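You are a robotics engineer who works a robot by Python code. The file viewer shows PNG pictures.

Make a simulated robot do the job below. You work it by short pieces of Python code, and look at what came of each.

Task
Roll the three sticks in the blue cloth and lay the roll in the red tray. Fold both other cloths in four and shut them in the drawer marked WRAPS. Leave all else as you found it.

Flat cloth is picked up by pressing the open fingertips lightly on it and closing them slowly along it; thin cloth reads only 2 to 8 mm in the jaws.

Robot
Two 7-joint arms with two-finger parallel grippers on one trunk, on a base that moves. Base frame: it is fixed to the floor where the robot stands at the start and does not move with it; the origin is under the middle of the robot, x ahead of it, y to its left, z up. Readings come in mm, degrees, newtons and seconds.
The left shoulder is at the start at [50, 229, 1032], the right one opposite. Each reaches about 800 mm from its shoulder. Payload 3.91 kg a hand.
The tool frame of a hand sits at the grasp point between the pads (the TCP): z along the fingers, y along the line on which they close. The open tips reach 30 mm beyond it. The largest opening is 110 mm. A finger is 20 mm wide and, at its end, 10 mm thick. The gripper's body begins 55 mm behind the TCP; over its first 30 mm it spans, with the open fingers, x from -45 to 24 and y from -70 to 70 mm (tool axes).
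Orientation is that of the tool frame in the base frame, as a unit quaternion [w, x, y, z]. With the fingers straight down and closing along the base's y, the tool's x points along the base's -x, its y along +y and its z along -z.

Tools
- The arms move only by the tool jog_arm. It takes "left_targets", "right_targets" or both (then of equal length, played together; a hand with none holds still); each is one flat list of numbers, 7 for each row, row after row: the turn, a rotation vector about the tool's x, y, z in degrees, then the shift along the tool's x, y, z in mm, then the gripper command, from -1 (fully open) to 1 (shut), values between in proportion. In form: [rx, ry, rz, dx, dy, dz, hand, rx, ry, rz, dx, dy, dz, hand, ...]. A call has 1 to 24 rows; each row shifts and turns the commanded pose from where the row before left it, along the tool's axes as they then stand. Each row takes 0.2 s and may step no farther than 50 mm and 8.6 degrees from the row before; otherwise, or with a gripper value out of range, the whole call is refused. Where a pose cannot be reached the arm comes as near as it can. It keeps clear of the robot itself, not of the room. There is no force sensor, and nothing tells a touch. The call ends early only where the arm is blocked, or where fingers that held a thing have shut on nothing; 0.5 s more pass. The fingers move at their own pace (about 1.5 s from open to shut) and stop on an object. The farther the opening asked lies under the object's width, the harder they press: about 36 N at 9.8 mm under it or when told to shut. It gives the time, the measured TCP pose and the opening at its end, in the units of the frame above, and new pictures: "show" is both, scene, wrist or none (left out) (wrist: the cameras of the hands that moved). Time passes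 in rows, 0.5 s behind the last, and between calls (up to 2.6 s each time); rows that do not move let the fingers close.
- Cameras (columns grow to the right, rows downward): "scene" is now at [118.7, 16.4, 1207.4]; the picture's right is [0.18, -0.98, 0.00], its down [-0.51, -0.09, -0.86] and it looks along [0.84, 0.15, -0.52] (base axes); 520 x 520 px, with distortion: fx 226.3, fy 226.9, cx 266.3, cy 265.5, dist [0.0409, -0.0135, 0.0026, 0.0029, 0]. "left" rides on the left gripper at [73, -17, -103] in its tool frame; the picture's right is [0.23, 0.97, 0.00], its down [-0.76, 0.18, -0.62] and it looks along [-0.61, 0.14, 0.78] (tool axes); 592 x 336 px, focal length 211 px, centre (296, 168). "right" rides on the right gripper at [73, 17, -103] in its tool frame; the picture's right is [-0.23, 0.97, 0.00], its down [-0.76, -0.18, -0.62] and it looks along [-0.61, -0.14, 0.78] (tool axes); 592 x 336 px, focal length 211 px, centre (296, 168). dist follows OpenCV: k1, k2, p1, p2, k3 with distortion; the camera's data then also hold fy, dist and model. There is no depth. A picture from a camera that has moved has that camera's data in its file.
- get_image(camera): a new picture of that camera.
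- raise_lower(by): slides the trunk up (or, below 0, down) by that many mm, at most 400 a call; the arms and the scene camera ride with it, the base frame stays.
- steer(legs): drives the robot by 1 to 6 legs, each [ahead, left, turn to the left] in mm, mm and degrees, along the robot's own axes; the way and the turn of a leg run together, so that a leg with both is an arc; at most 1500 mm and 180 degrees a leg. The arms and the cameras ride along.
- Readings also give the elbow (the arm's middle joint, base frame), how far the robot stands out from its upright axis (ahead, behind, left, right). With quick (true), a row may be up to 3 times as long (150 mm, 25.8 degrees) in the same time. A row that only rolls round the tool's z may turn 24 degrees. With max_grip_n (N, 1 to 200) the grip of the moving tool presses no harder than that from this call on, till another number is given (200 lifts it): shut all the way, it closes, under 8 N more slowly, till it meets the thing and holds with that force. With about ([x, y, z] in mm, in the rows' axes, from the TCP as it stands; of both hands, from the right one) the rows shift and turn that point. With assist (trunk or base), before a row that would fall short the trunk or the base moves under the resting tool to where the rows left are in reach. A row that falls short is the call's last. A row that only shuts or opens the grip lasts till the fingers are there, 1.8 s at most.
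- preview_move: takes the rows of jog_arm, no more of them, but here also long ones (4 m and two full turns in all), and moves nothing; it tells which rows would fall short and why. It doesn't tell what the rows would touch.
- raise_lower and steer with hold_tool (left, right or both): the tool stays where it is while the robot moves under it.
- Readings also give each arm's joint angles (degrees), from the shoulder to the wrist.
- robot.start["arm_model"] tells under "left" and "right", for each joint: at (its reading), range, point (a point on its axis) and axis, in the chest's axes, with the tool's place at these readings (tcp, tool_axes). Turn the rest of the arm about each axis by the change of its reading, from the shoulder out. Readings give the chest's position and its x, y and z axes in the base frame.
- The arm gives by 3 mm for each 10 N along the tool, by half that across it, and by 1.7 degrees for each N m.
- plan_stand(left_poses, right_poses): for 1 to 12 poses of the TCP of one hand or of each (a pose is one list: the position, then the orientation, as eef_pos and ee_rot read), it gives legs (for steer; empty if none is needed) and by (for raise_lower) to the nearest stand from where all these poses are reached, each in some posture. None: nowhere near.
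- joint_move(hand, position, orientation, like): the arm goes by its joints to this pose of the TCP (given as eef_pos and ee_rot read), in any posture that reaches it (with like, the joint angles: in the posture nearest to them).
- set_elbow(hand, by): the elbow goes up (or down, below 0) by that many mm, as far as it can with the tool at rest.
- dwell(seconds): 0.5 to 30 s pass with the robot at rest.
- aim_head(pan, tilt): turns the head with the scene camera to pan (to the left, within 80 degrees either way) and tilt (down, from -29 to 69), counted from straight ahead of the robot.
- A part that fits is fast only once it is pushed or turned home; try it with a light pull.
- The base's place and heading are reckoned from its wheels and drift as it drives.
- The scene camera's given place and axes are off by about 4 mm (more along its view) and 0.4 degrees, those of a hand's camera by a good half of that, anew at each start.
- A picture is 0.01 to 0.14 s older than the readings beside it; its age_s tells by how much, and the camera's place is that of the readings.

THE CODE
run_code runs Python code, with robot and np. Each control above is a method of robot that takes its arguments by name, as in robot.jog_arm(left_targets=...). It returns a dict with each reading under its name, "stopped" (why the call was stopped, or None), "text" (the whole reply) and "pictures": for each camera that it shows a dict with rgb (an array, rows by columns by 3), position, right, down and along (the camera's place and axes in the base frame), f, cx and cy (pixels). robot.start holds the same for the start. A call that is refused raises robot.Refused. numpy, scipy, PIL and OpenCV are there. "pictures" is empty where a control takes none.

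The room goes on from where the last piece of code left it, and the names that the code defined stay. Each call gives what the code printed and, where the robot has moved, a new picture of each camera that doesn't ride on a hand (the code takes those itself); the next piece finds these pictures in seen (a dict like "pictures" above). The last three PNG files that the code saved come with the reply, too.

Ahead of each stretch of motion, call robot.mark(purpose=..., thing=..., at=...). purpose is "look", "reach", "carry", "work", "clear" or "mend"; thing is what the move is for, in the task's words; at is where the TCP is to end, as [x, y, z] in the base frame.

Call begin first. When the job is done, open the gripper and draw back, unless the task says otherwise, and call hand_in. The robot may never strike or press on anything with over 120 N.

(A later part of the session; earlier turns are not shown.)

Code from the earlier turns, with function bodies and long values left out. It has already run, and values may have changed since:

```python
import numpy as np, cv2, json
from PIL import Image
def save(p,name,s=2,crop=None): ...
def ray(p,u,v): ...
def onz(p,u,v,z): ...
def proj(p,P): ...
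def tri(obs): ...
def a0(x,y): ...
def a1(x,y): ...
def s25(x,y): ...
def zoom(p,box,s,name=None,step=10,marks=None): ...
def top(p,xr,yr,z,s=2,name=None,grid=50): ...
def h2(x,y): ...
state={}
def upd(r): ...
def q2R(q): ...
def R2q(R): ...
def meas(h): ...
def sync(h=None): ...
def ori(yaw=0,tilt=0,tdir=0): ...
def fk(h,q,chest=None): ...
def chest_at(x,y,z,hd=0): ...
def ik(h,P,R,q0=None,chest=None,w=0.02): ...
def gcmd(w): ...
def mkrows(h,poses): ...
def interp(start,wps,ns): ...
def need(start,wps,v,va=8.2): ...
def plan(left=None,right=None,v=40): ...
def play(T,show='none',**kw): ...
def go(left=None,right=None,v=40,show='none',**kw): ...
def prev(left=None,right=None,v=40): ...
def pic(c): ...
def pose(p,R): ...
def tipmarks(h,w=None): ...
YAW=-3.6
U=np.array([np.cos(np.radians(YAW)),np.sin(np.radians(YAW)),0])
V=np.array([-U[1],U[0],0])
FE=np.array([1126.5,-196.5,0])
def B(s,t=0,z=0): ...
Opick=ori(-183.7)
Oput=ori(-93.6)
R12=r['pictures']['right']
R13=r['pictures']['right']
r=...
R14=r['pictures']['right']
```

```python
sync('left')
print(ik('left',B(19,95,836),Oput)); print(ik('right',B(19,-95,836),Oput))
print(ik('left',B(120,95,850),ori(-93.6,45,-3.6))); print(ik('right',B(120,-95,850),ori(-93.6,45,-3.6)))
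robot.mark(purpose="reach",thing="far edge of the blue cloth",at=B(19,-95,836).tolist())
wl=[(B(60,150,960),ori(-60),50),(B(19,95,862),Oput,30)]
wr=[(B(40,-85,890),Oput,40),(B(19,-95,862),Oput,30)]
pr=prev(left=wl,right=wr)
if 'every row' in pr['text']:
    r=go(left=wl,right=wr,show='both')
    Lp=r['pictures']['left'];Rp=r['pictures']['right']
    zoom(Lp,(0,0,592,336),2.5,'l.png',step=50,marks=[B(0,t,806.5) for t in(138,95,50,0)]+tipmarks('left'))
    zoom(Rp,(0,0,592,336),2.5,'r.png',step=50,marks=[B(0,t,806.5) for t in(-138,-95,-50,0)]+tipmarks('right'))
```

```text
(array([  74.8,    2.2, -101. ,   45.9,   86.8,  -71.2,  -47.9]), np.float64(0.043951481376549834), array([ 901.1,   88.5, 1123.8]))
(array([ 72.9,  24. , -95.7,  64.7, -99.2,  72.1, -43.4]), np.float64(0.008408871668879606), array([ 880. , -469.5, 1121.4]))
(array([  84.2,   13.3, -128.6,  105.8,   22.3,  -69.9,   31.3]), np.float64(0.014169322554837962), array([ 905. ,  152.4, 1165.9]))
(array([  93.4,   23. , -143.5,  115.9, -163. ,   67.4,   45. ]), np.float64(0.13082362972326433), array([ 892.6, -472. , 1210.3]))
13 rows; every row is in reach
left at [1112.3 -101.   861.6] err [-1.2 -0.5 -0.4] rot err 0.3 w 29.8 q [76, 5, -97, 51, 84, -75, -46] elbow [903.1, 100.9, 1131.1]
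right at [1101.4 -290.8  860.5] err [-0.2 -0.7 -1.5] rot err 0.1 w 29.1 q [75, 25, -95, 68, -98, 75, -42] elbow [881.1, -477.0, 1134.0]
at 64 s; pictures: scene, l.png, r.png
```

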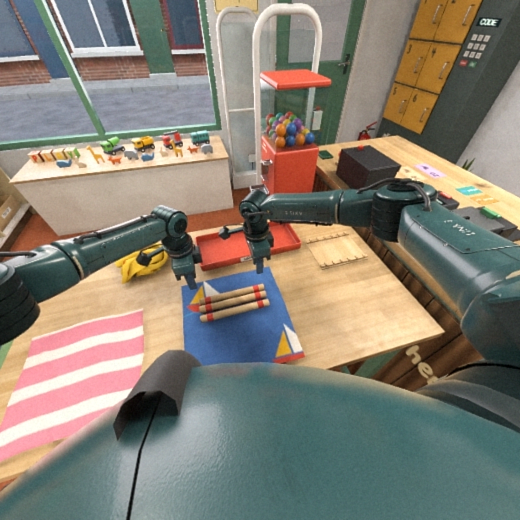

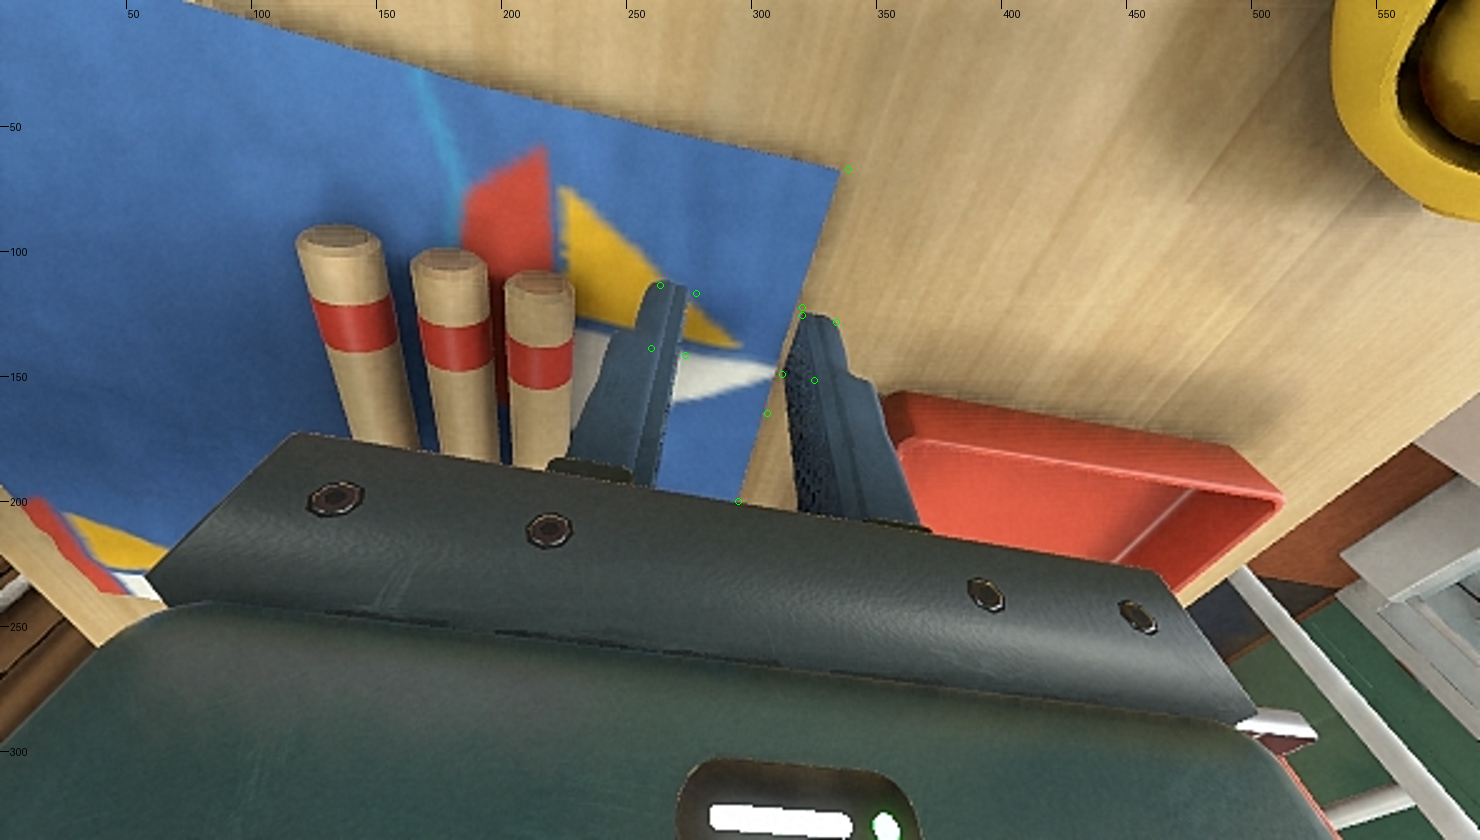

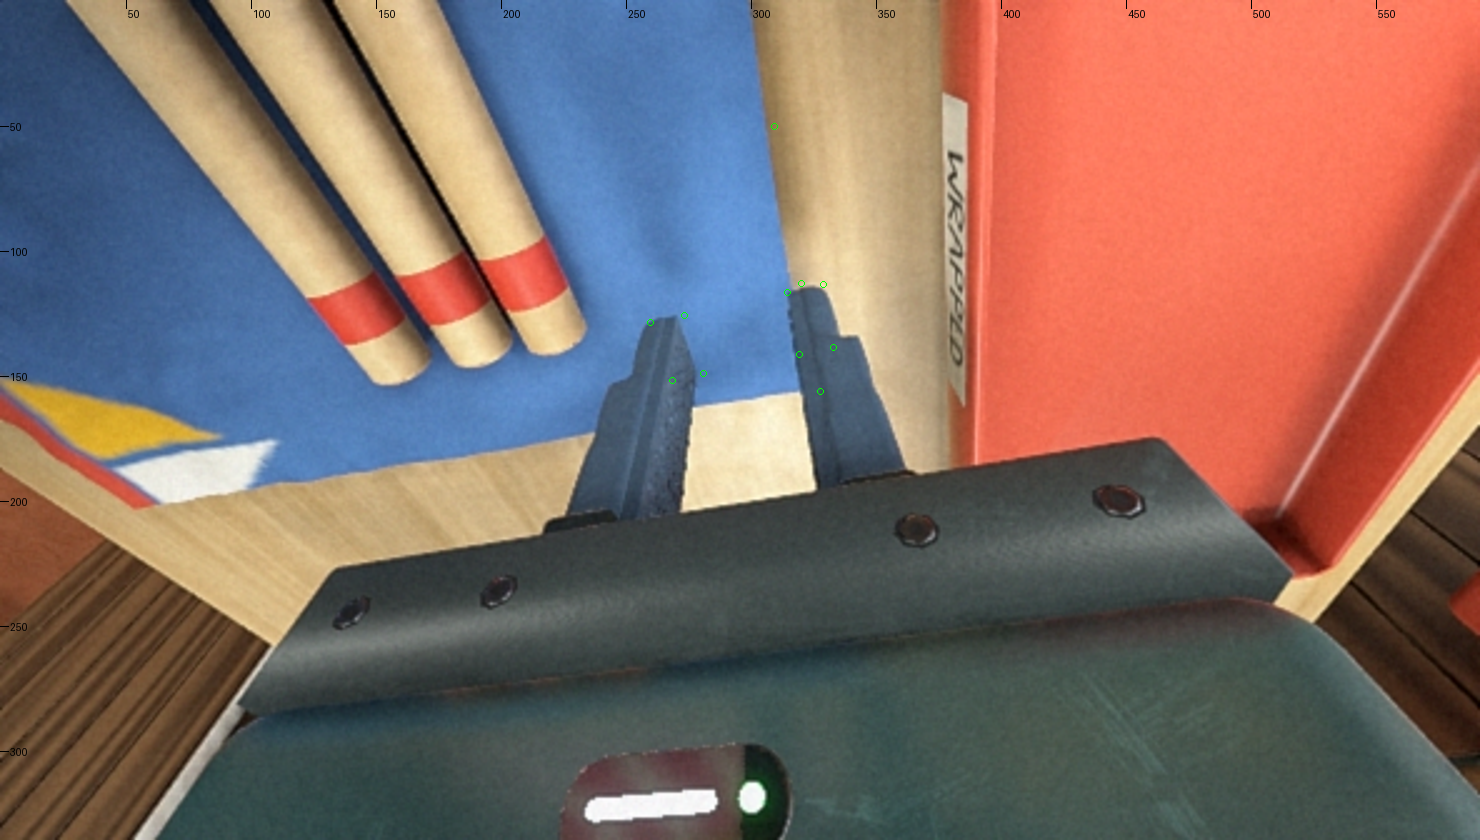

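```python
r=go(left=[(B(21,95,842),None,30,12),(B(21,95,833.5),None,30,3)],right=[(B(22,-95,842),None,30,12),(B(22,-95,833.5),None,30,3)],show='wrist',max_grip_n=200)
def both(r,box=(150,40,450,240),s=3):
    ims=[zoom(r['pictures'][h],box,s,step=50) for h in('left','right') if h in r['pictures']]
    o=Image.new('RGB',(sum(i.width for i in ims),ims[0].height)); x=0
    for i in ims: o.paste(i,(x,0)); x+=i.width
    o.save('w.png')
both(r)
```

```text
left at [1110.9 -101.   833.2] err [-0.6 -0.6 -0.3] rot err 0.2 w 29.8 q [74, 3, -99, 47, 85, -72, -48] elbow [899.8, 91.0, 1118.9]
right at [1099.1 -290.   832.8] err [ 0.5 -0.1 -0.7] rot err 0.1 w 29.1 q [72, 24, -96, 65, -100, 72, -43] elbow [879.2, -469.9, 1120.1]
at 66 s; pictures: scene, w.png
```

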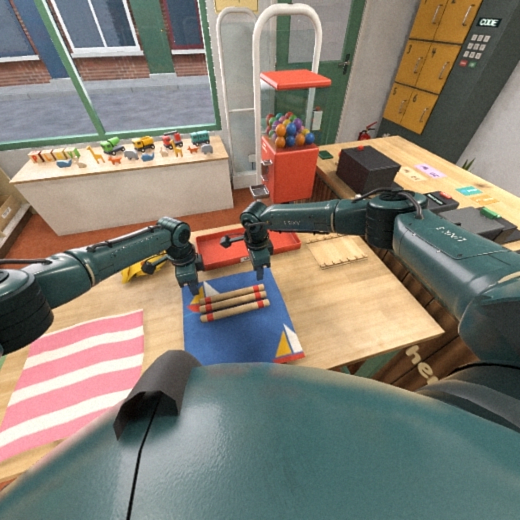

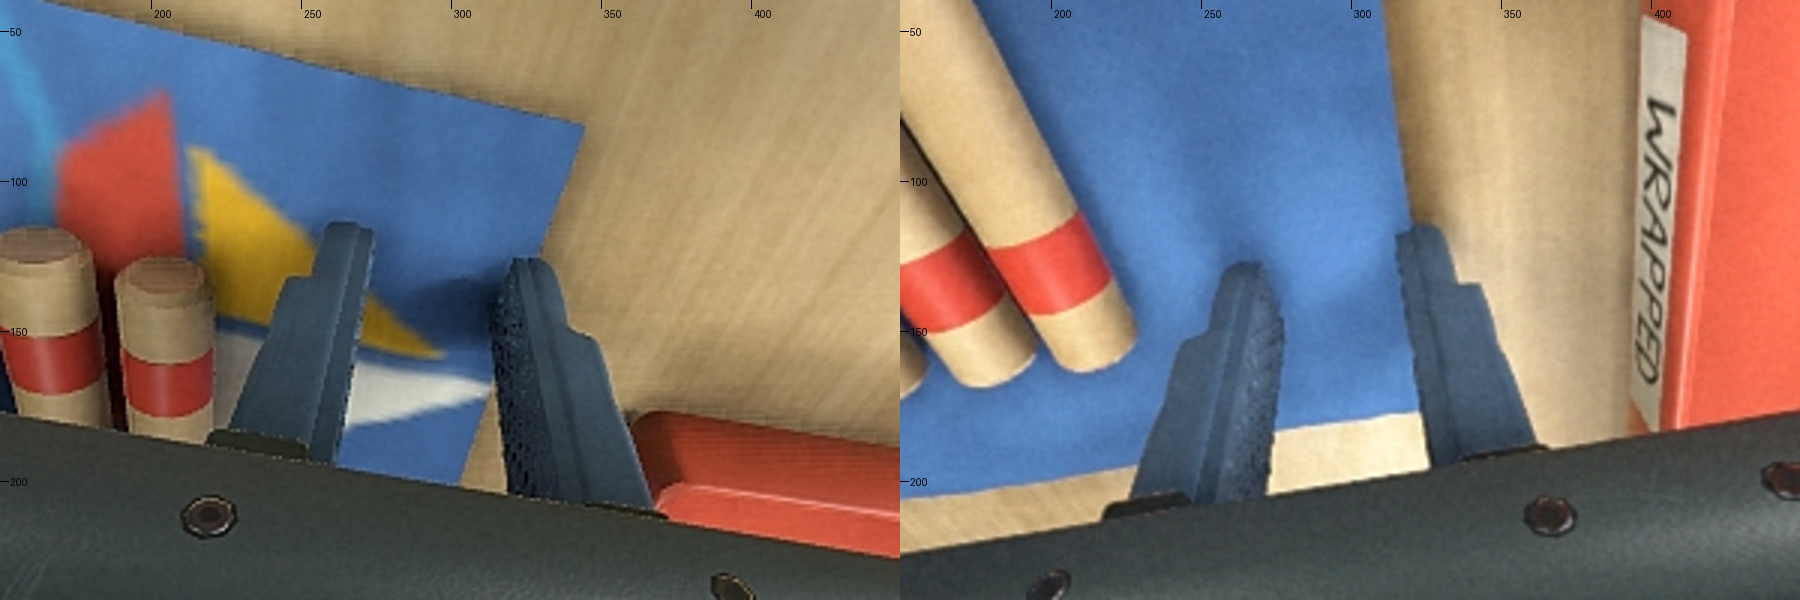

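```python
r=go(left=[(B(21,95,830),None,30,2)],right=[(B(22,-95,830),None,30,2)],show='wrist'); both(r)
```

```text
left at [1110.8 -101.   833.1] err [-0.7 -0.6  3.1] rot err 0.3 w 29.8 q [74, 3, -99, 46, 85, -72, -48] elbow [900.0, 90.0, 1119.1]
right at [1098.9 -289.8  831.6] err [0.3 0.1 1.6] rot err 0.2 w 29.1 q [72, 24, -96, 65, -100, 72, -43] elbow [878.9, -469.0, 1119.1]
at 66 s; pictures: scene, w.png
```

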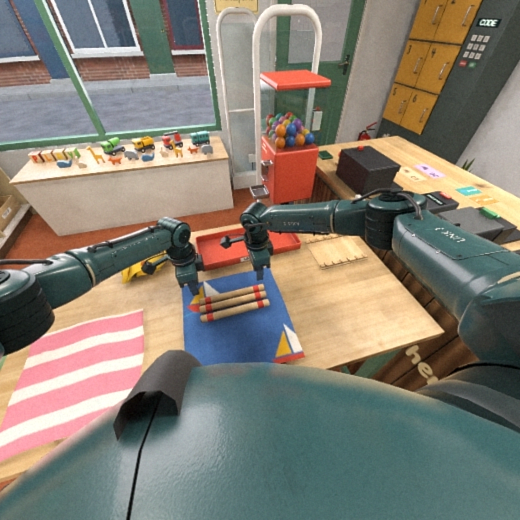

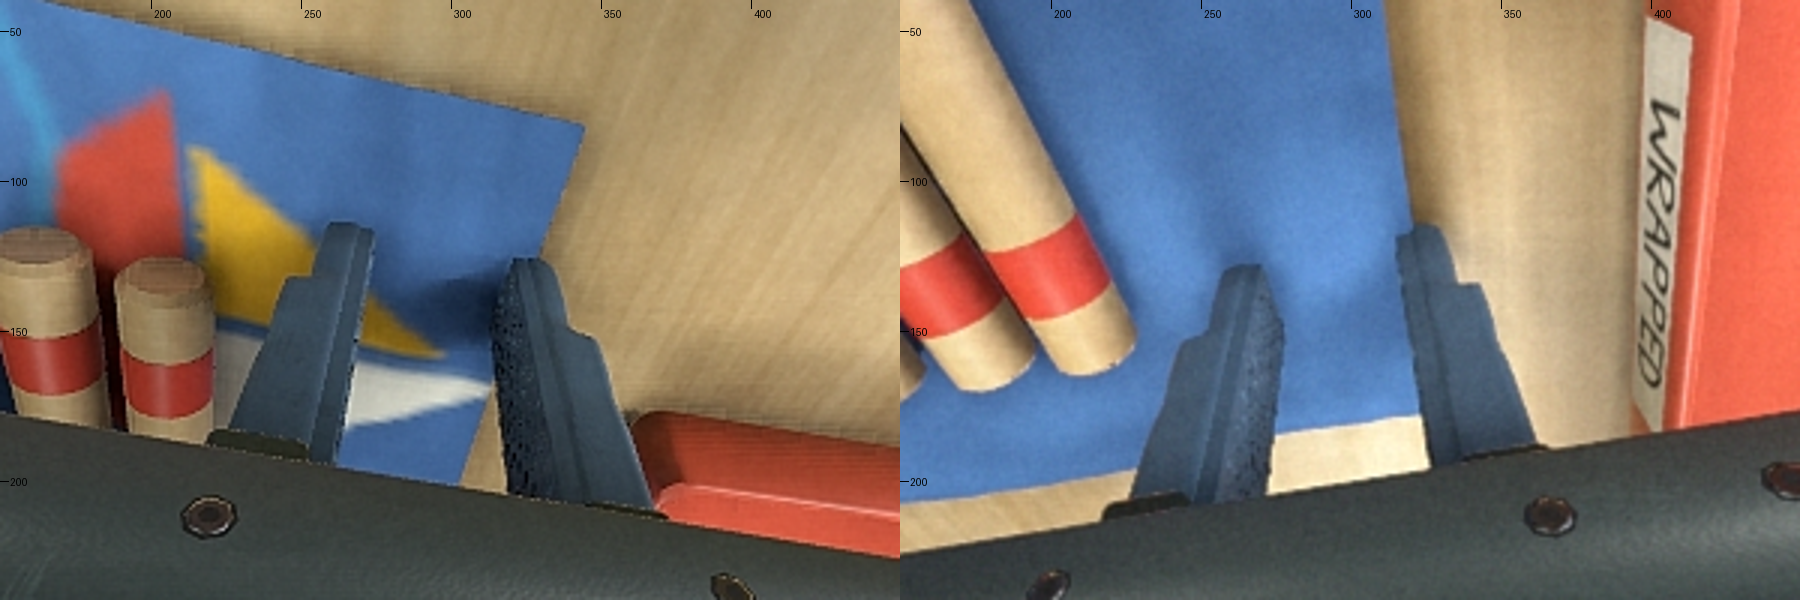

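```python
robot.mark(purpose="work",thing="blue cloth: roll its far edge over the sticks",at=B(125,-95,852).tolist())
r=go(left=[(B(35,95,831.3),None,0,10,6),(None,None,0,10,2)],right=[(B(36,-95,830),None,0,10,6),(None,None,0,10,2)],show='wrist'); both(r)
```

```text
left at [1097.7  -99.4  833.3] err [0.2 0.1 2. ] rot err 0.2 w 1.6 q [74, 5, -100, 53, 84, -72, -44] elbow [900.0, 105.9, 1120.1]
right at [1085.8 -289.1  831.6] err [ 1.2 -0.   1.6] rot err 0.3 w 1.9 q [72, 26, -96, 70, -101, 71, -40] elbow [874.9, -481.0, 1119.9]
at 68 s; pictures: scene, w.png
```

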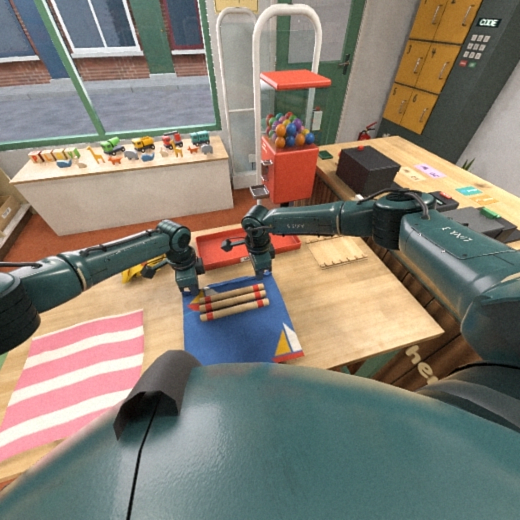

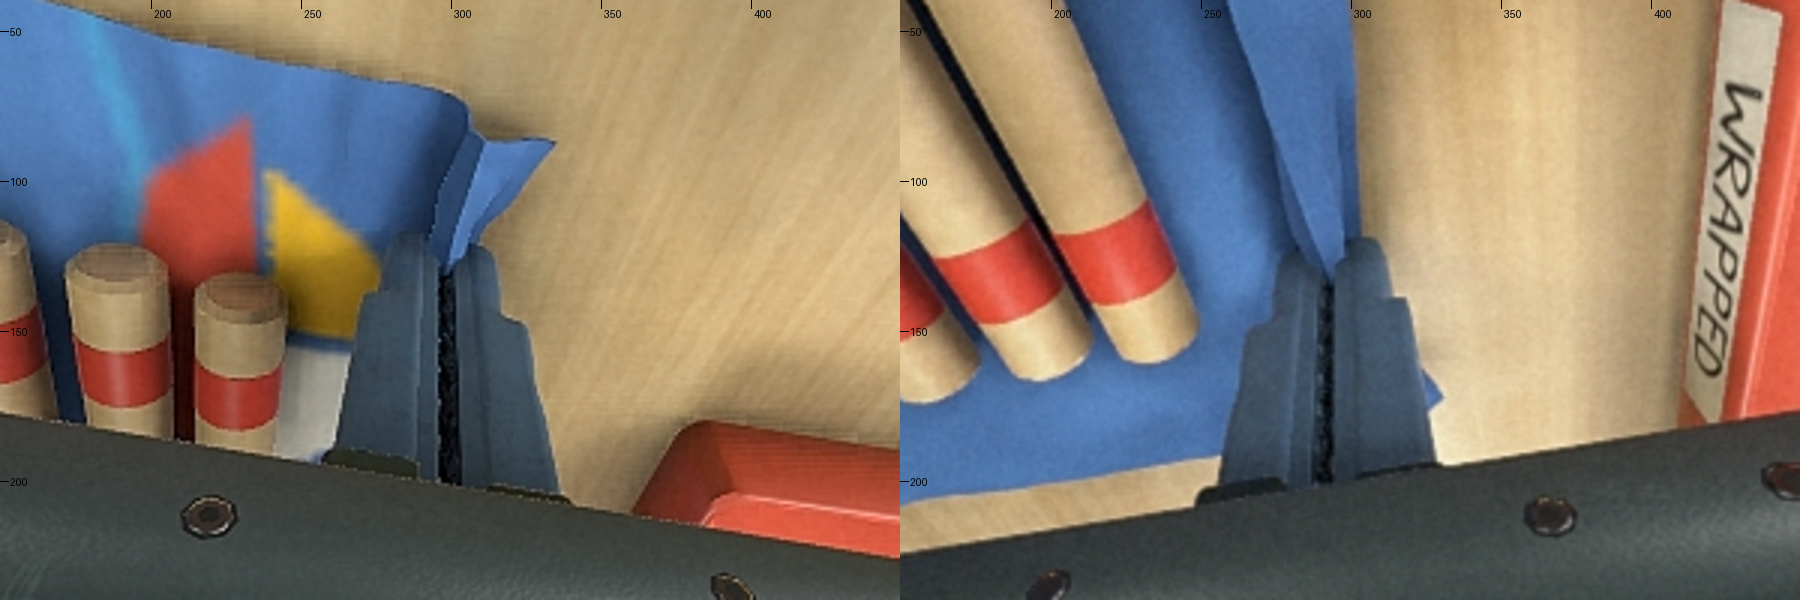

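```python
def tip(p,R,w=0,v=12,n=1): return (np.array(p,float)-R.apply([0,0,30]),R,w,v,n)
def arc(t,pts,yaw=-93.6,w=0,v=12,dz=0): return [tip(B(s,t,z+dz),ori(yaw,a,YAW),w,v) for s,z,a in pts]
pts=[(39,818,3),(50,835,10),(72,846,18),(92,842,27),(106,835,35)]
wl=arc(95,pts,dz=1.5); wr=arc(-95,pts)
pr=prev(left=wl,right=wr)
if 'every row' in pr['text']:
    r=go(left=wl,right=wr,show='both'); both(r,(50,0,500,260),2)
    zoom(r['pictures']['scene'],(160,230,320,370),7,'a.png')
```

```text
12 rows; every row is in reach
left at [1009.   -93.9  861.2] err [-0.5  0.1  0.1] rot err 0.2 w 1.6 q [77, 21, -112, 106, 32, -71, 11] elbow [889.0, 190.1, 1135.0]
right at [ 997.7 -283.6  859.1] err [ 0.1 -0.  -0.5] rot err 0.4 w 1.9 q [70, 41, -106, 116, -155, 73, 7] elbow [830.0, -552.0, 1118.0]
at 71 s; pictures: scene, w.png, a.png
```

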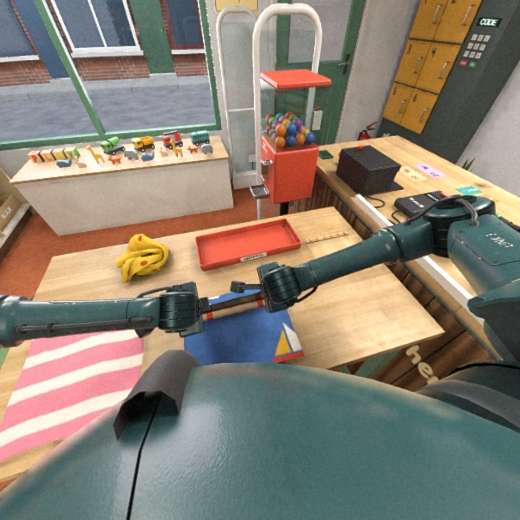

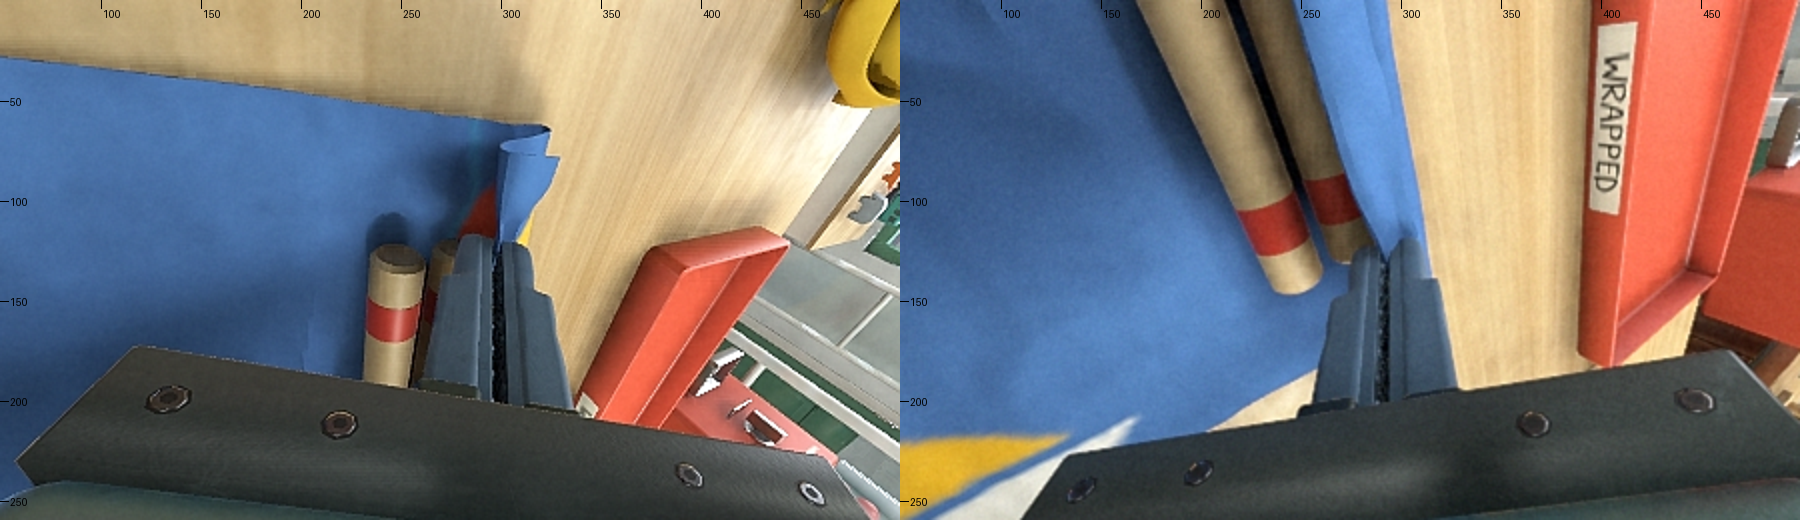

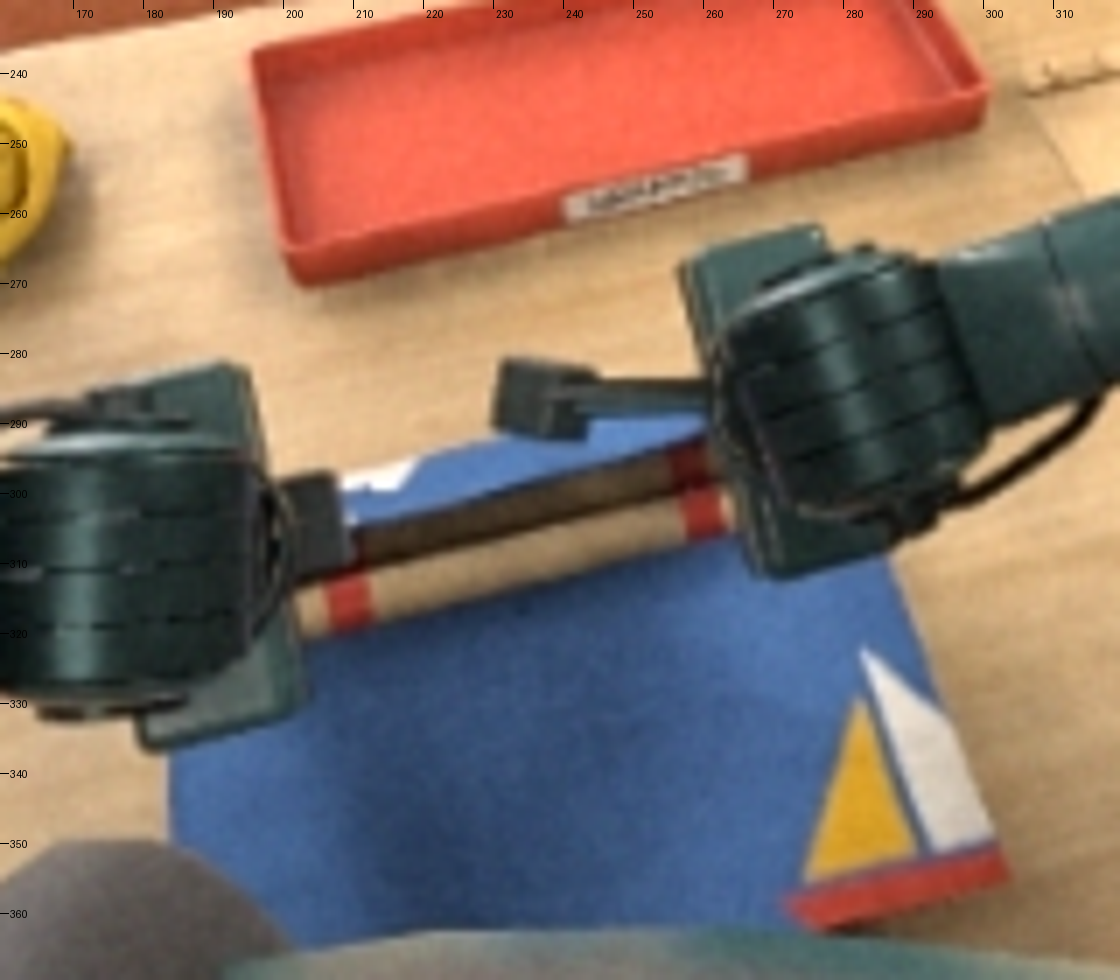

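```python
def st_(P): d=np.array(P)-FE; return np.array([-d@U,d@V,P[2]])
Lp=r['pictures']['left'];Rp=r['pictures']['right'];Sp=r['pictures']['scene']
zoom(Lp,(220,40,360,210),6,'l.png'); zoom(Rp,(160,0,340,190),5.5,'r.png')
print('near stick L',st_(onz(Lp,247,160,815)),'R',st_(onz(Rp,234,115,815)),'mid R',st_(onz(Rp,264,100,815)))
print('fold at left edge',st_(onz(Lp,323,63,812)), 'NR',st_(onz(Sp,304,355,805)))
```

```text
near stick L [131.5  60.3 815. ] R [137.2 -71.1 815. ] mid R [113.5 -70.6 815. ]
fold at left edge [ 76.7 136.3 812. ] NR [ 297.2 -139.4  805. ]
at 71 s; pictures: l.png, r.png
```

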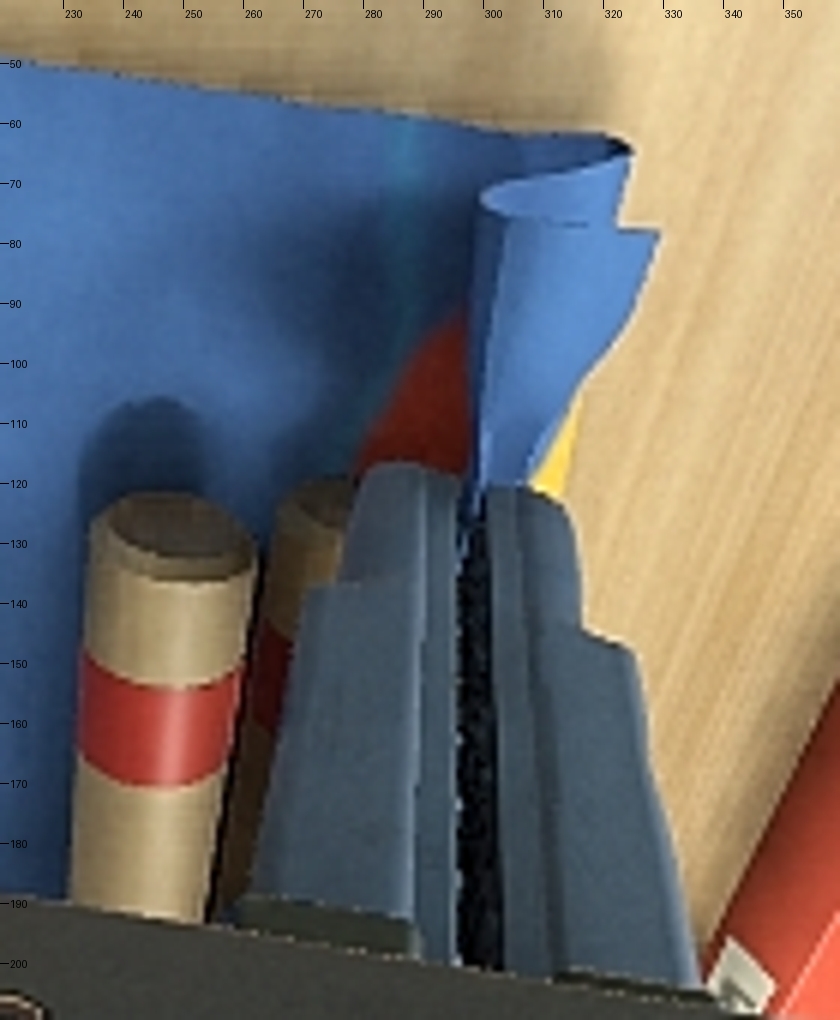

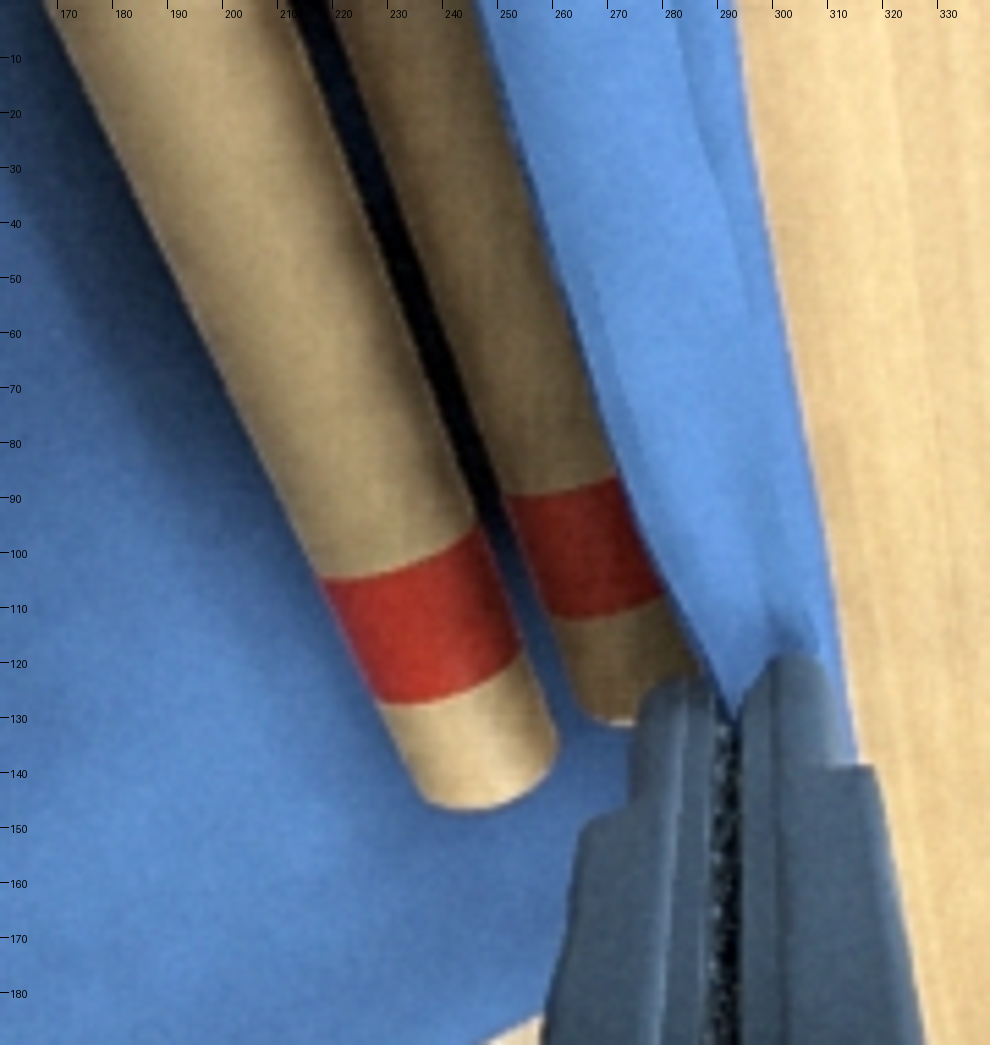

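```python
pts=[(128,833,38)]
r=go(left=arc(95,pts,dz=1.5,v=6),right=arc(-95,pts,v=6),show='both'); both(r,(150,0,400,220),3.5)
zoom(r['pictures']['scene'],(160,230,320,370),7,'a.png')
```

```text
left at [985.9 -93.2 858. ] err [-0.4 -0.7 -0.1] rot err 0.2 w 1.6 q [76, 21, -115, 110, 26, -75, 17] elbow [887.9, 188.9, 1128.0]
right at [ 974.7 -282.2  856. ] err [ 0.3 -0.1 -0.6] rot err 0.3 w 1.9 q [67, 42, -108, 120, -163, 76, 12] elbow [822.8, -554.9, 1108.1]
at 74 s; pictures: scene, w.png, a.png
```

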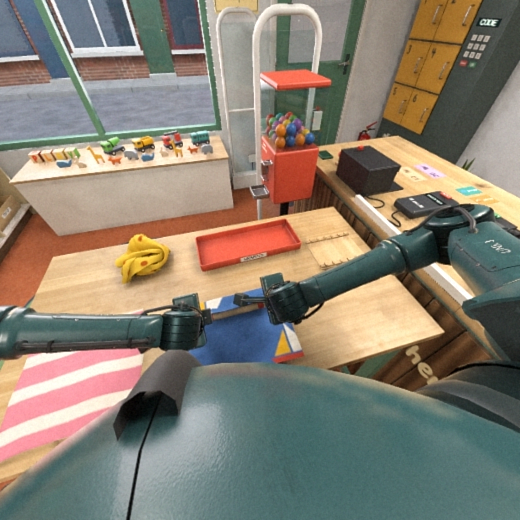

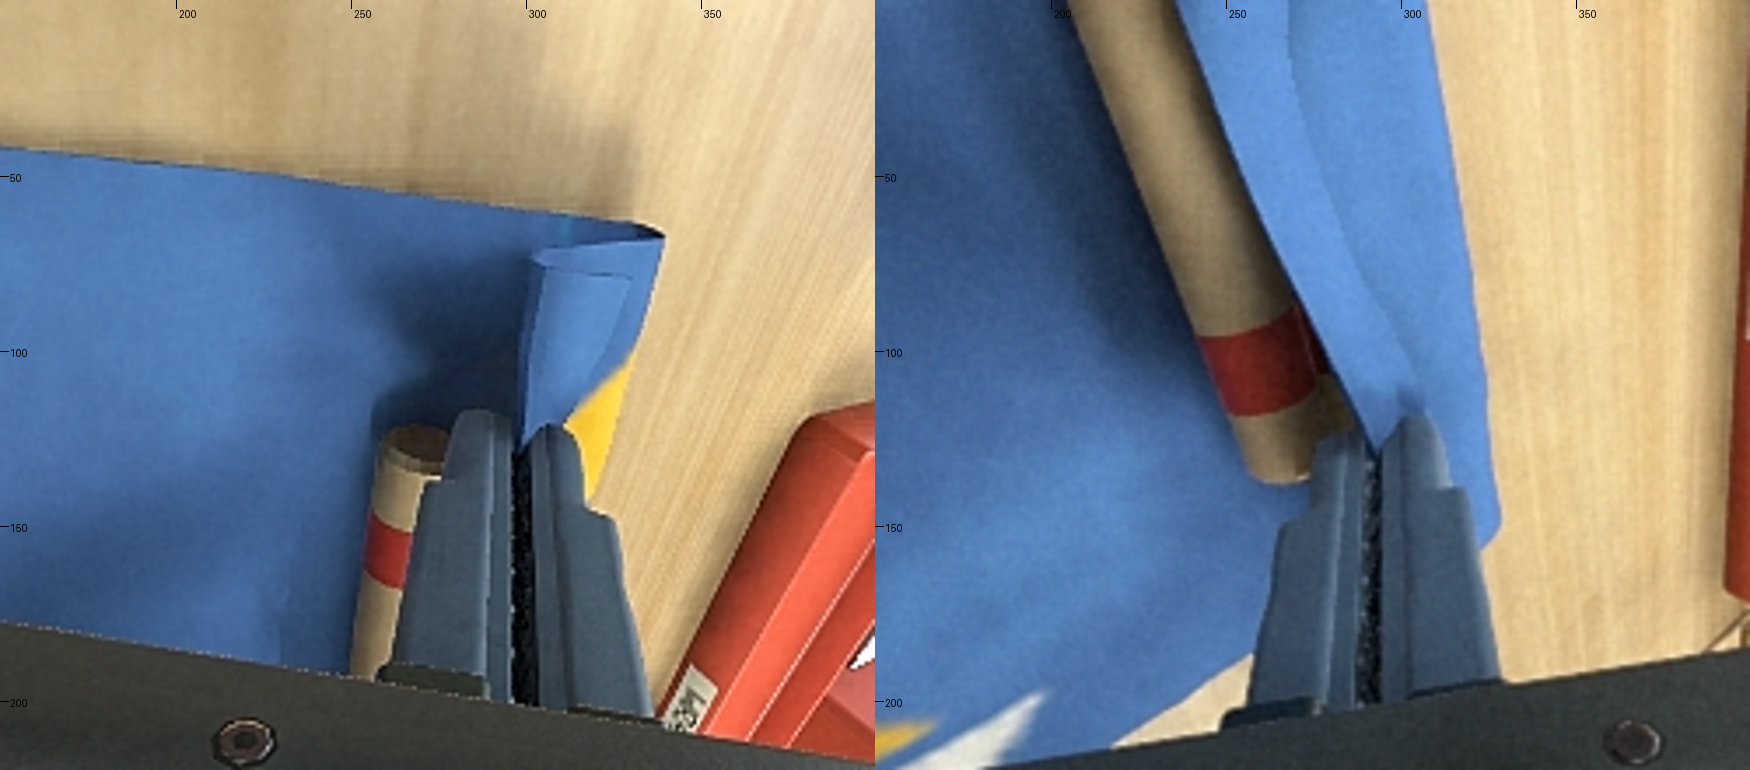

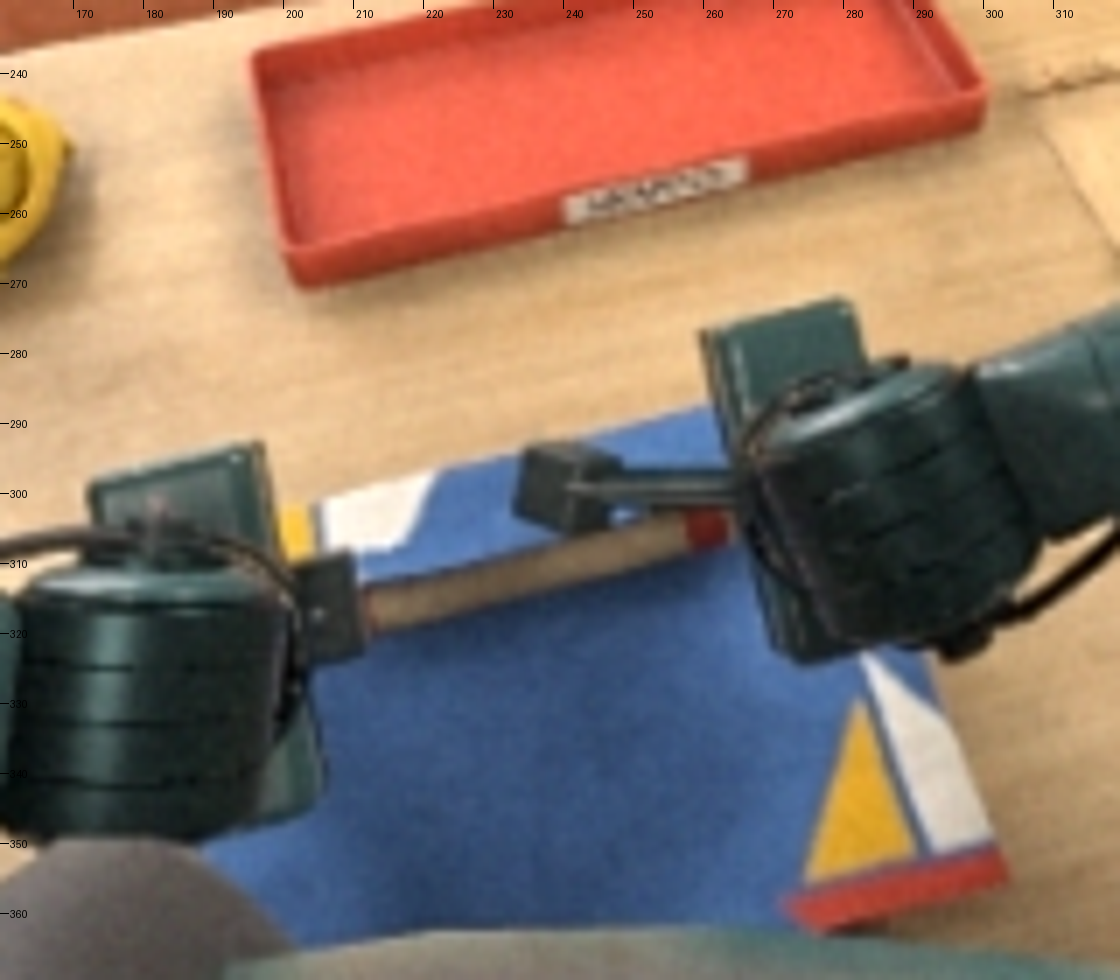

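```python
pts=[(137,834,36)]
r=go(left=arc(95,pts,dz=1.5,v=3,w=22),right=arc(-95,pts,v=3,w=22),show='both'); both(r,(150,0,400,220),3.5)
```

```text
left at [978.4 -91.8 860.2] err [0.3 0.2 0.4] rot err 0.1 w 21.7 q [76, 21, -114, 112, 28, -75, 16] elbow [887.0, 191.9, 1130.8]
right at [ 966.7 -281.6  857.3] err [ 0.5  0.  -1. ] rot err 0.4 w 21.7 q [67, 42, -107, 122, -161, 76, 11] elbow [822.0, -556.9, 1109.9]
at 75 s; pictures: scene, w.png
```

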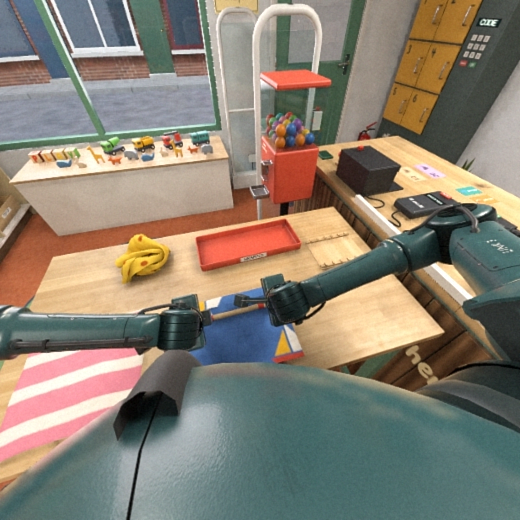

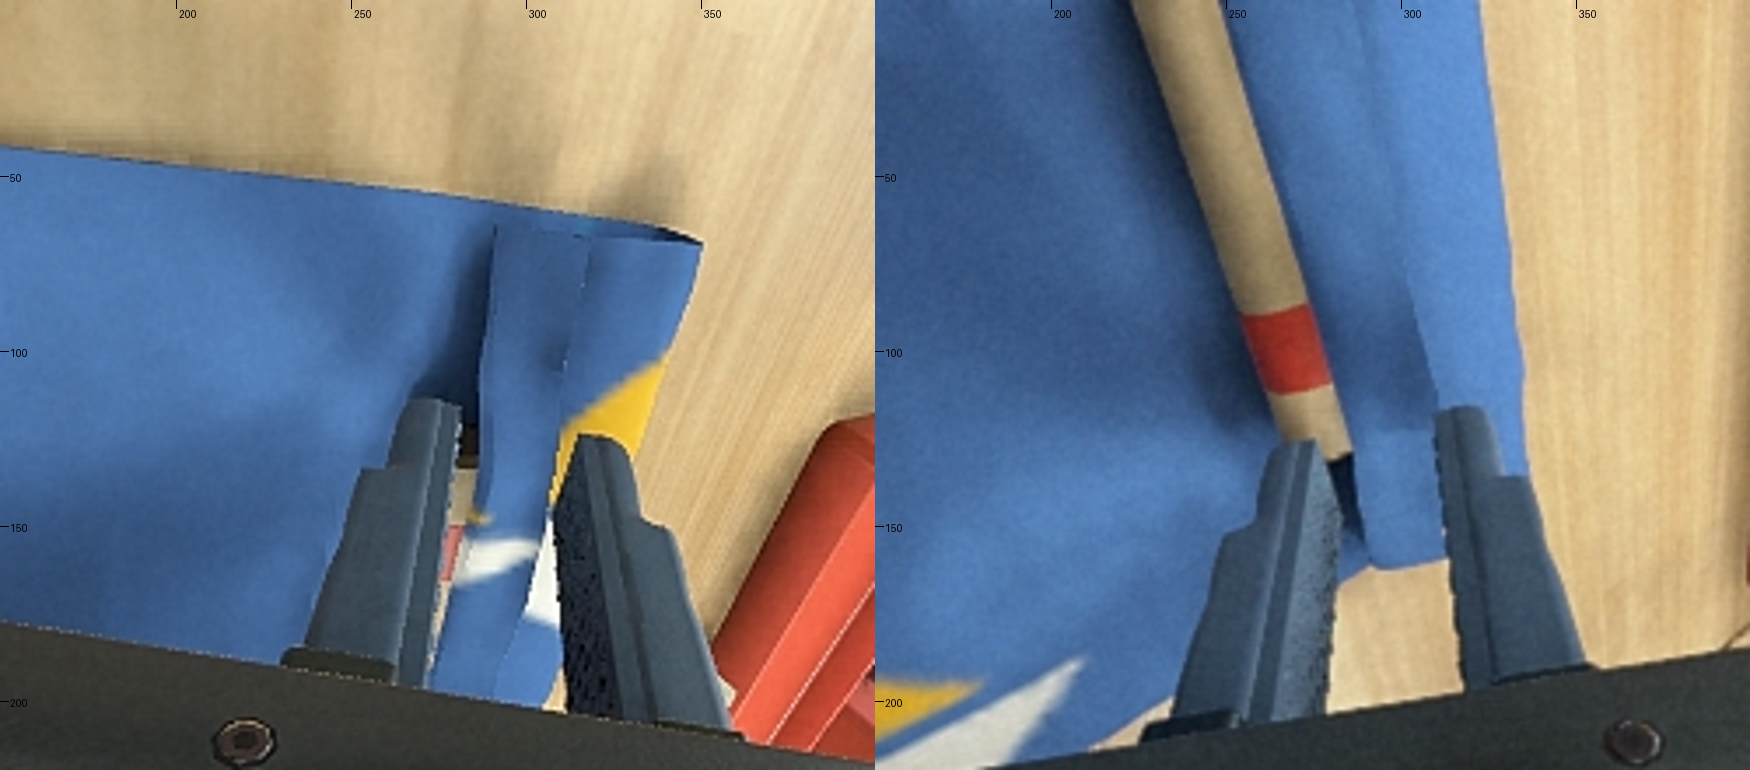

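```python
pts=[(130,843,24),(117,837,8),(117,827,4)]
r=go(left=arc(88,pts,dz=1.5,v=6,w=0),right=arc(-88,pts,v=6,w=0),show='both'); both(r,(150,0,400,220),3.5)
```

```text
left at [1012.6 -101.7  858. ] err [-0.6 -0.5 -0.4] rot err 0.2 w 0.0 q [79, 16, -104, 86, 76, -71, -19] elbow [898.9, 165.0, 1144.0]
right at [1002.6 -277.   855.7] err [ 0.5 -0.2 -1.2] rot err 0.2 w 0.0 q [75, 36, -100, 98, -110, 72, -20] elbow [853.9, -528.9, 1136.1]
at 77 s; pictures: scene, w.png
```

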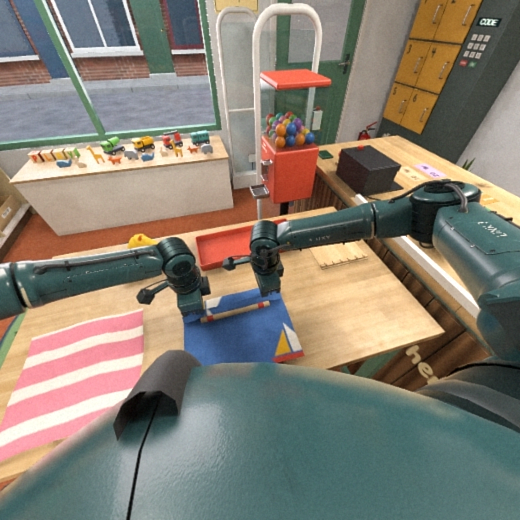

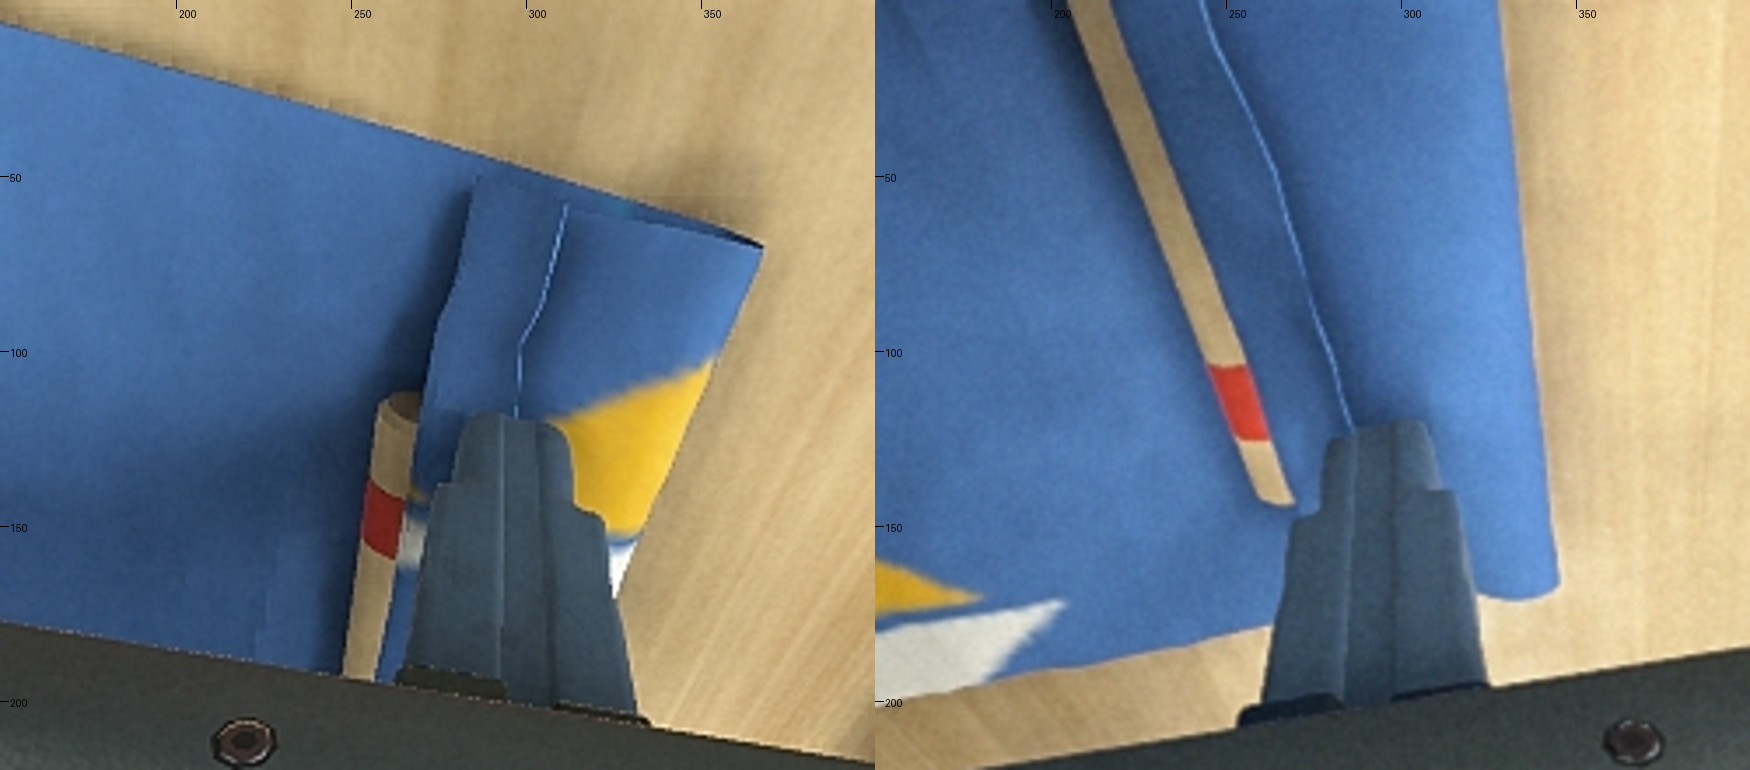

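```python
pts=[(118,824.5,4),(134,824.5,4)]
r=go(left=arc(88,pts,dz=1.0,v=5,w=0),right=arc(-88,pts,v=5,w=0,dz=.5),show='both'); both(r,(150,0,400,220),3.5)
```

```text
left at [ 996.2 -100.4  855.4] err [-0.  -0.3 -0. ] rot err 0.1 w 0.0 q [78, 18, -105, 90, 74, -71, -16] elbow [897.0, 171.0, 1142.1]
right at [ 985.4 -276.4  854.3] err [ 0.2 -0.6 -0.6] rot err 0.2 w 0.0 q [74, 38, -100, 102, -111, 72, -17] elbow [848.9, -535.2, 1133.9]
at 79 s; pictures: scene, w.png
```

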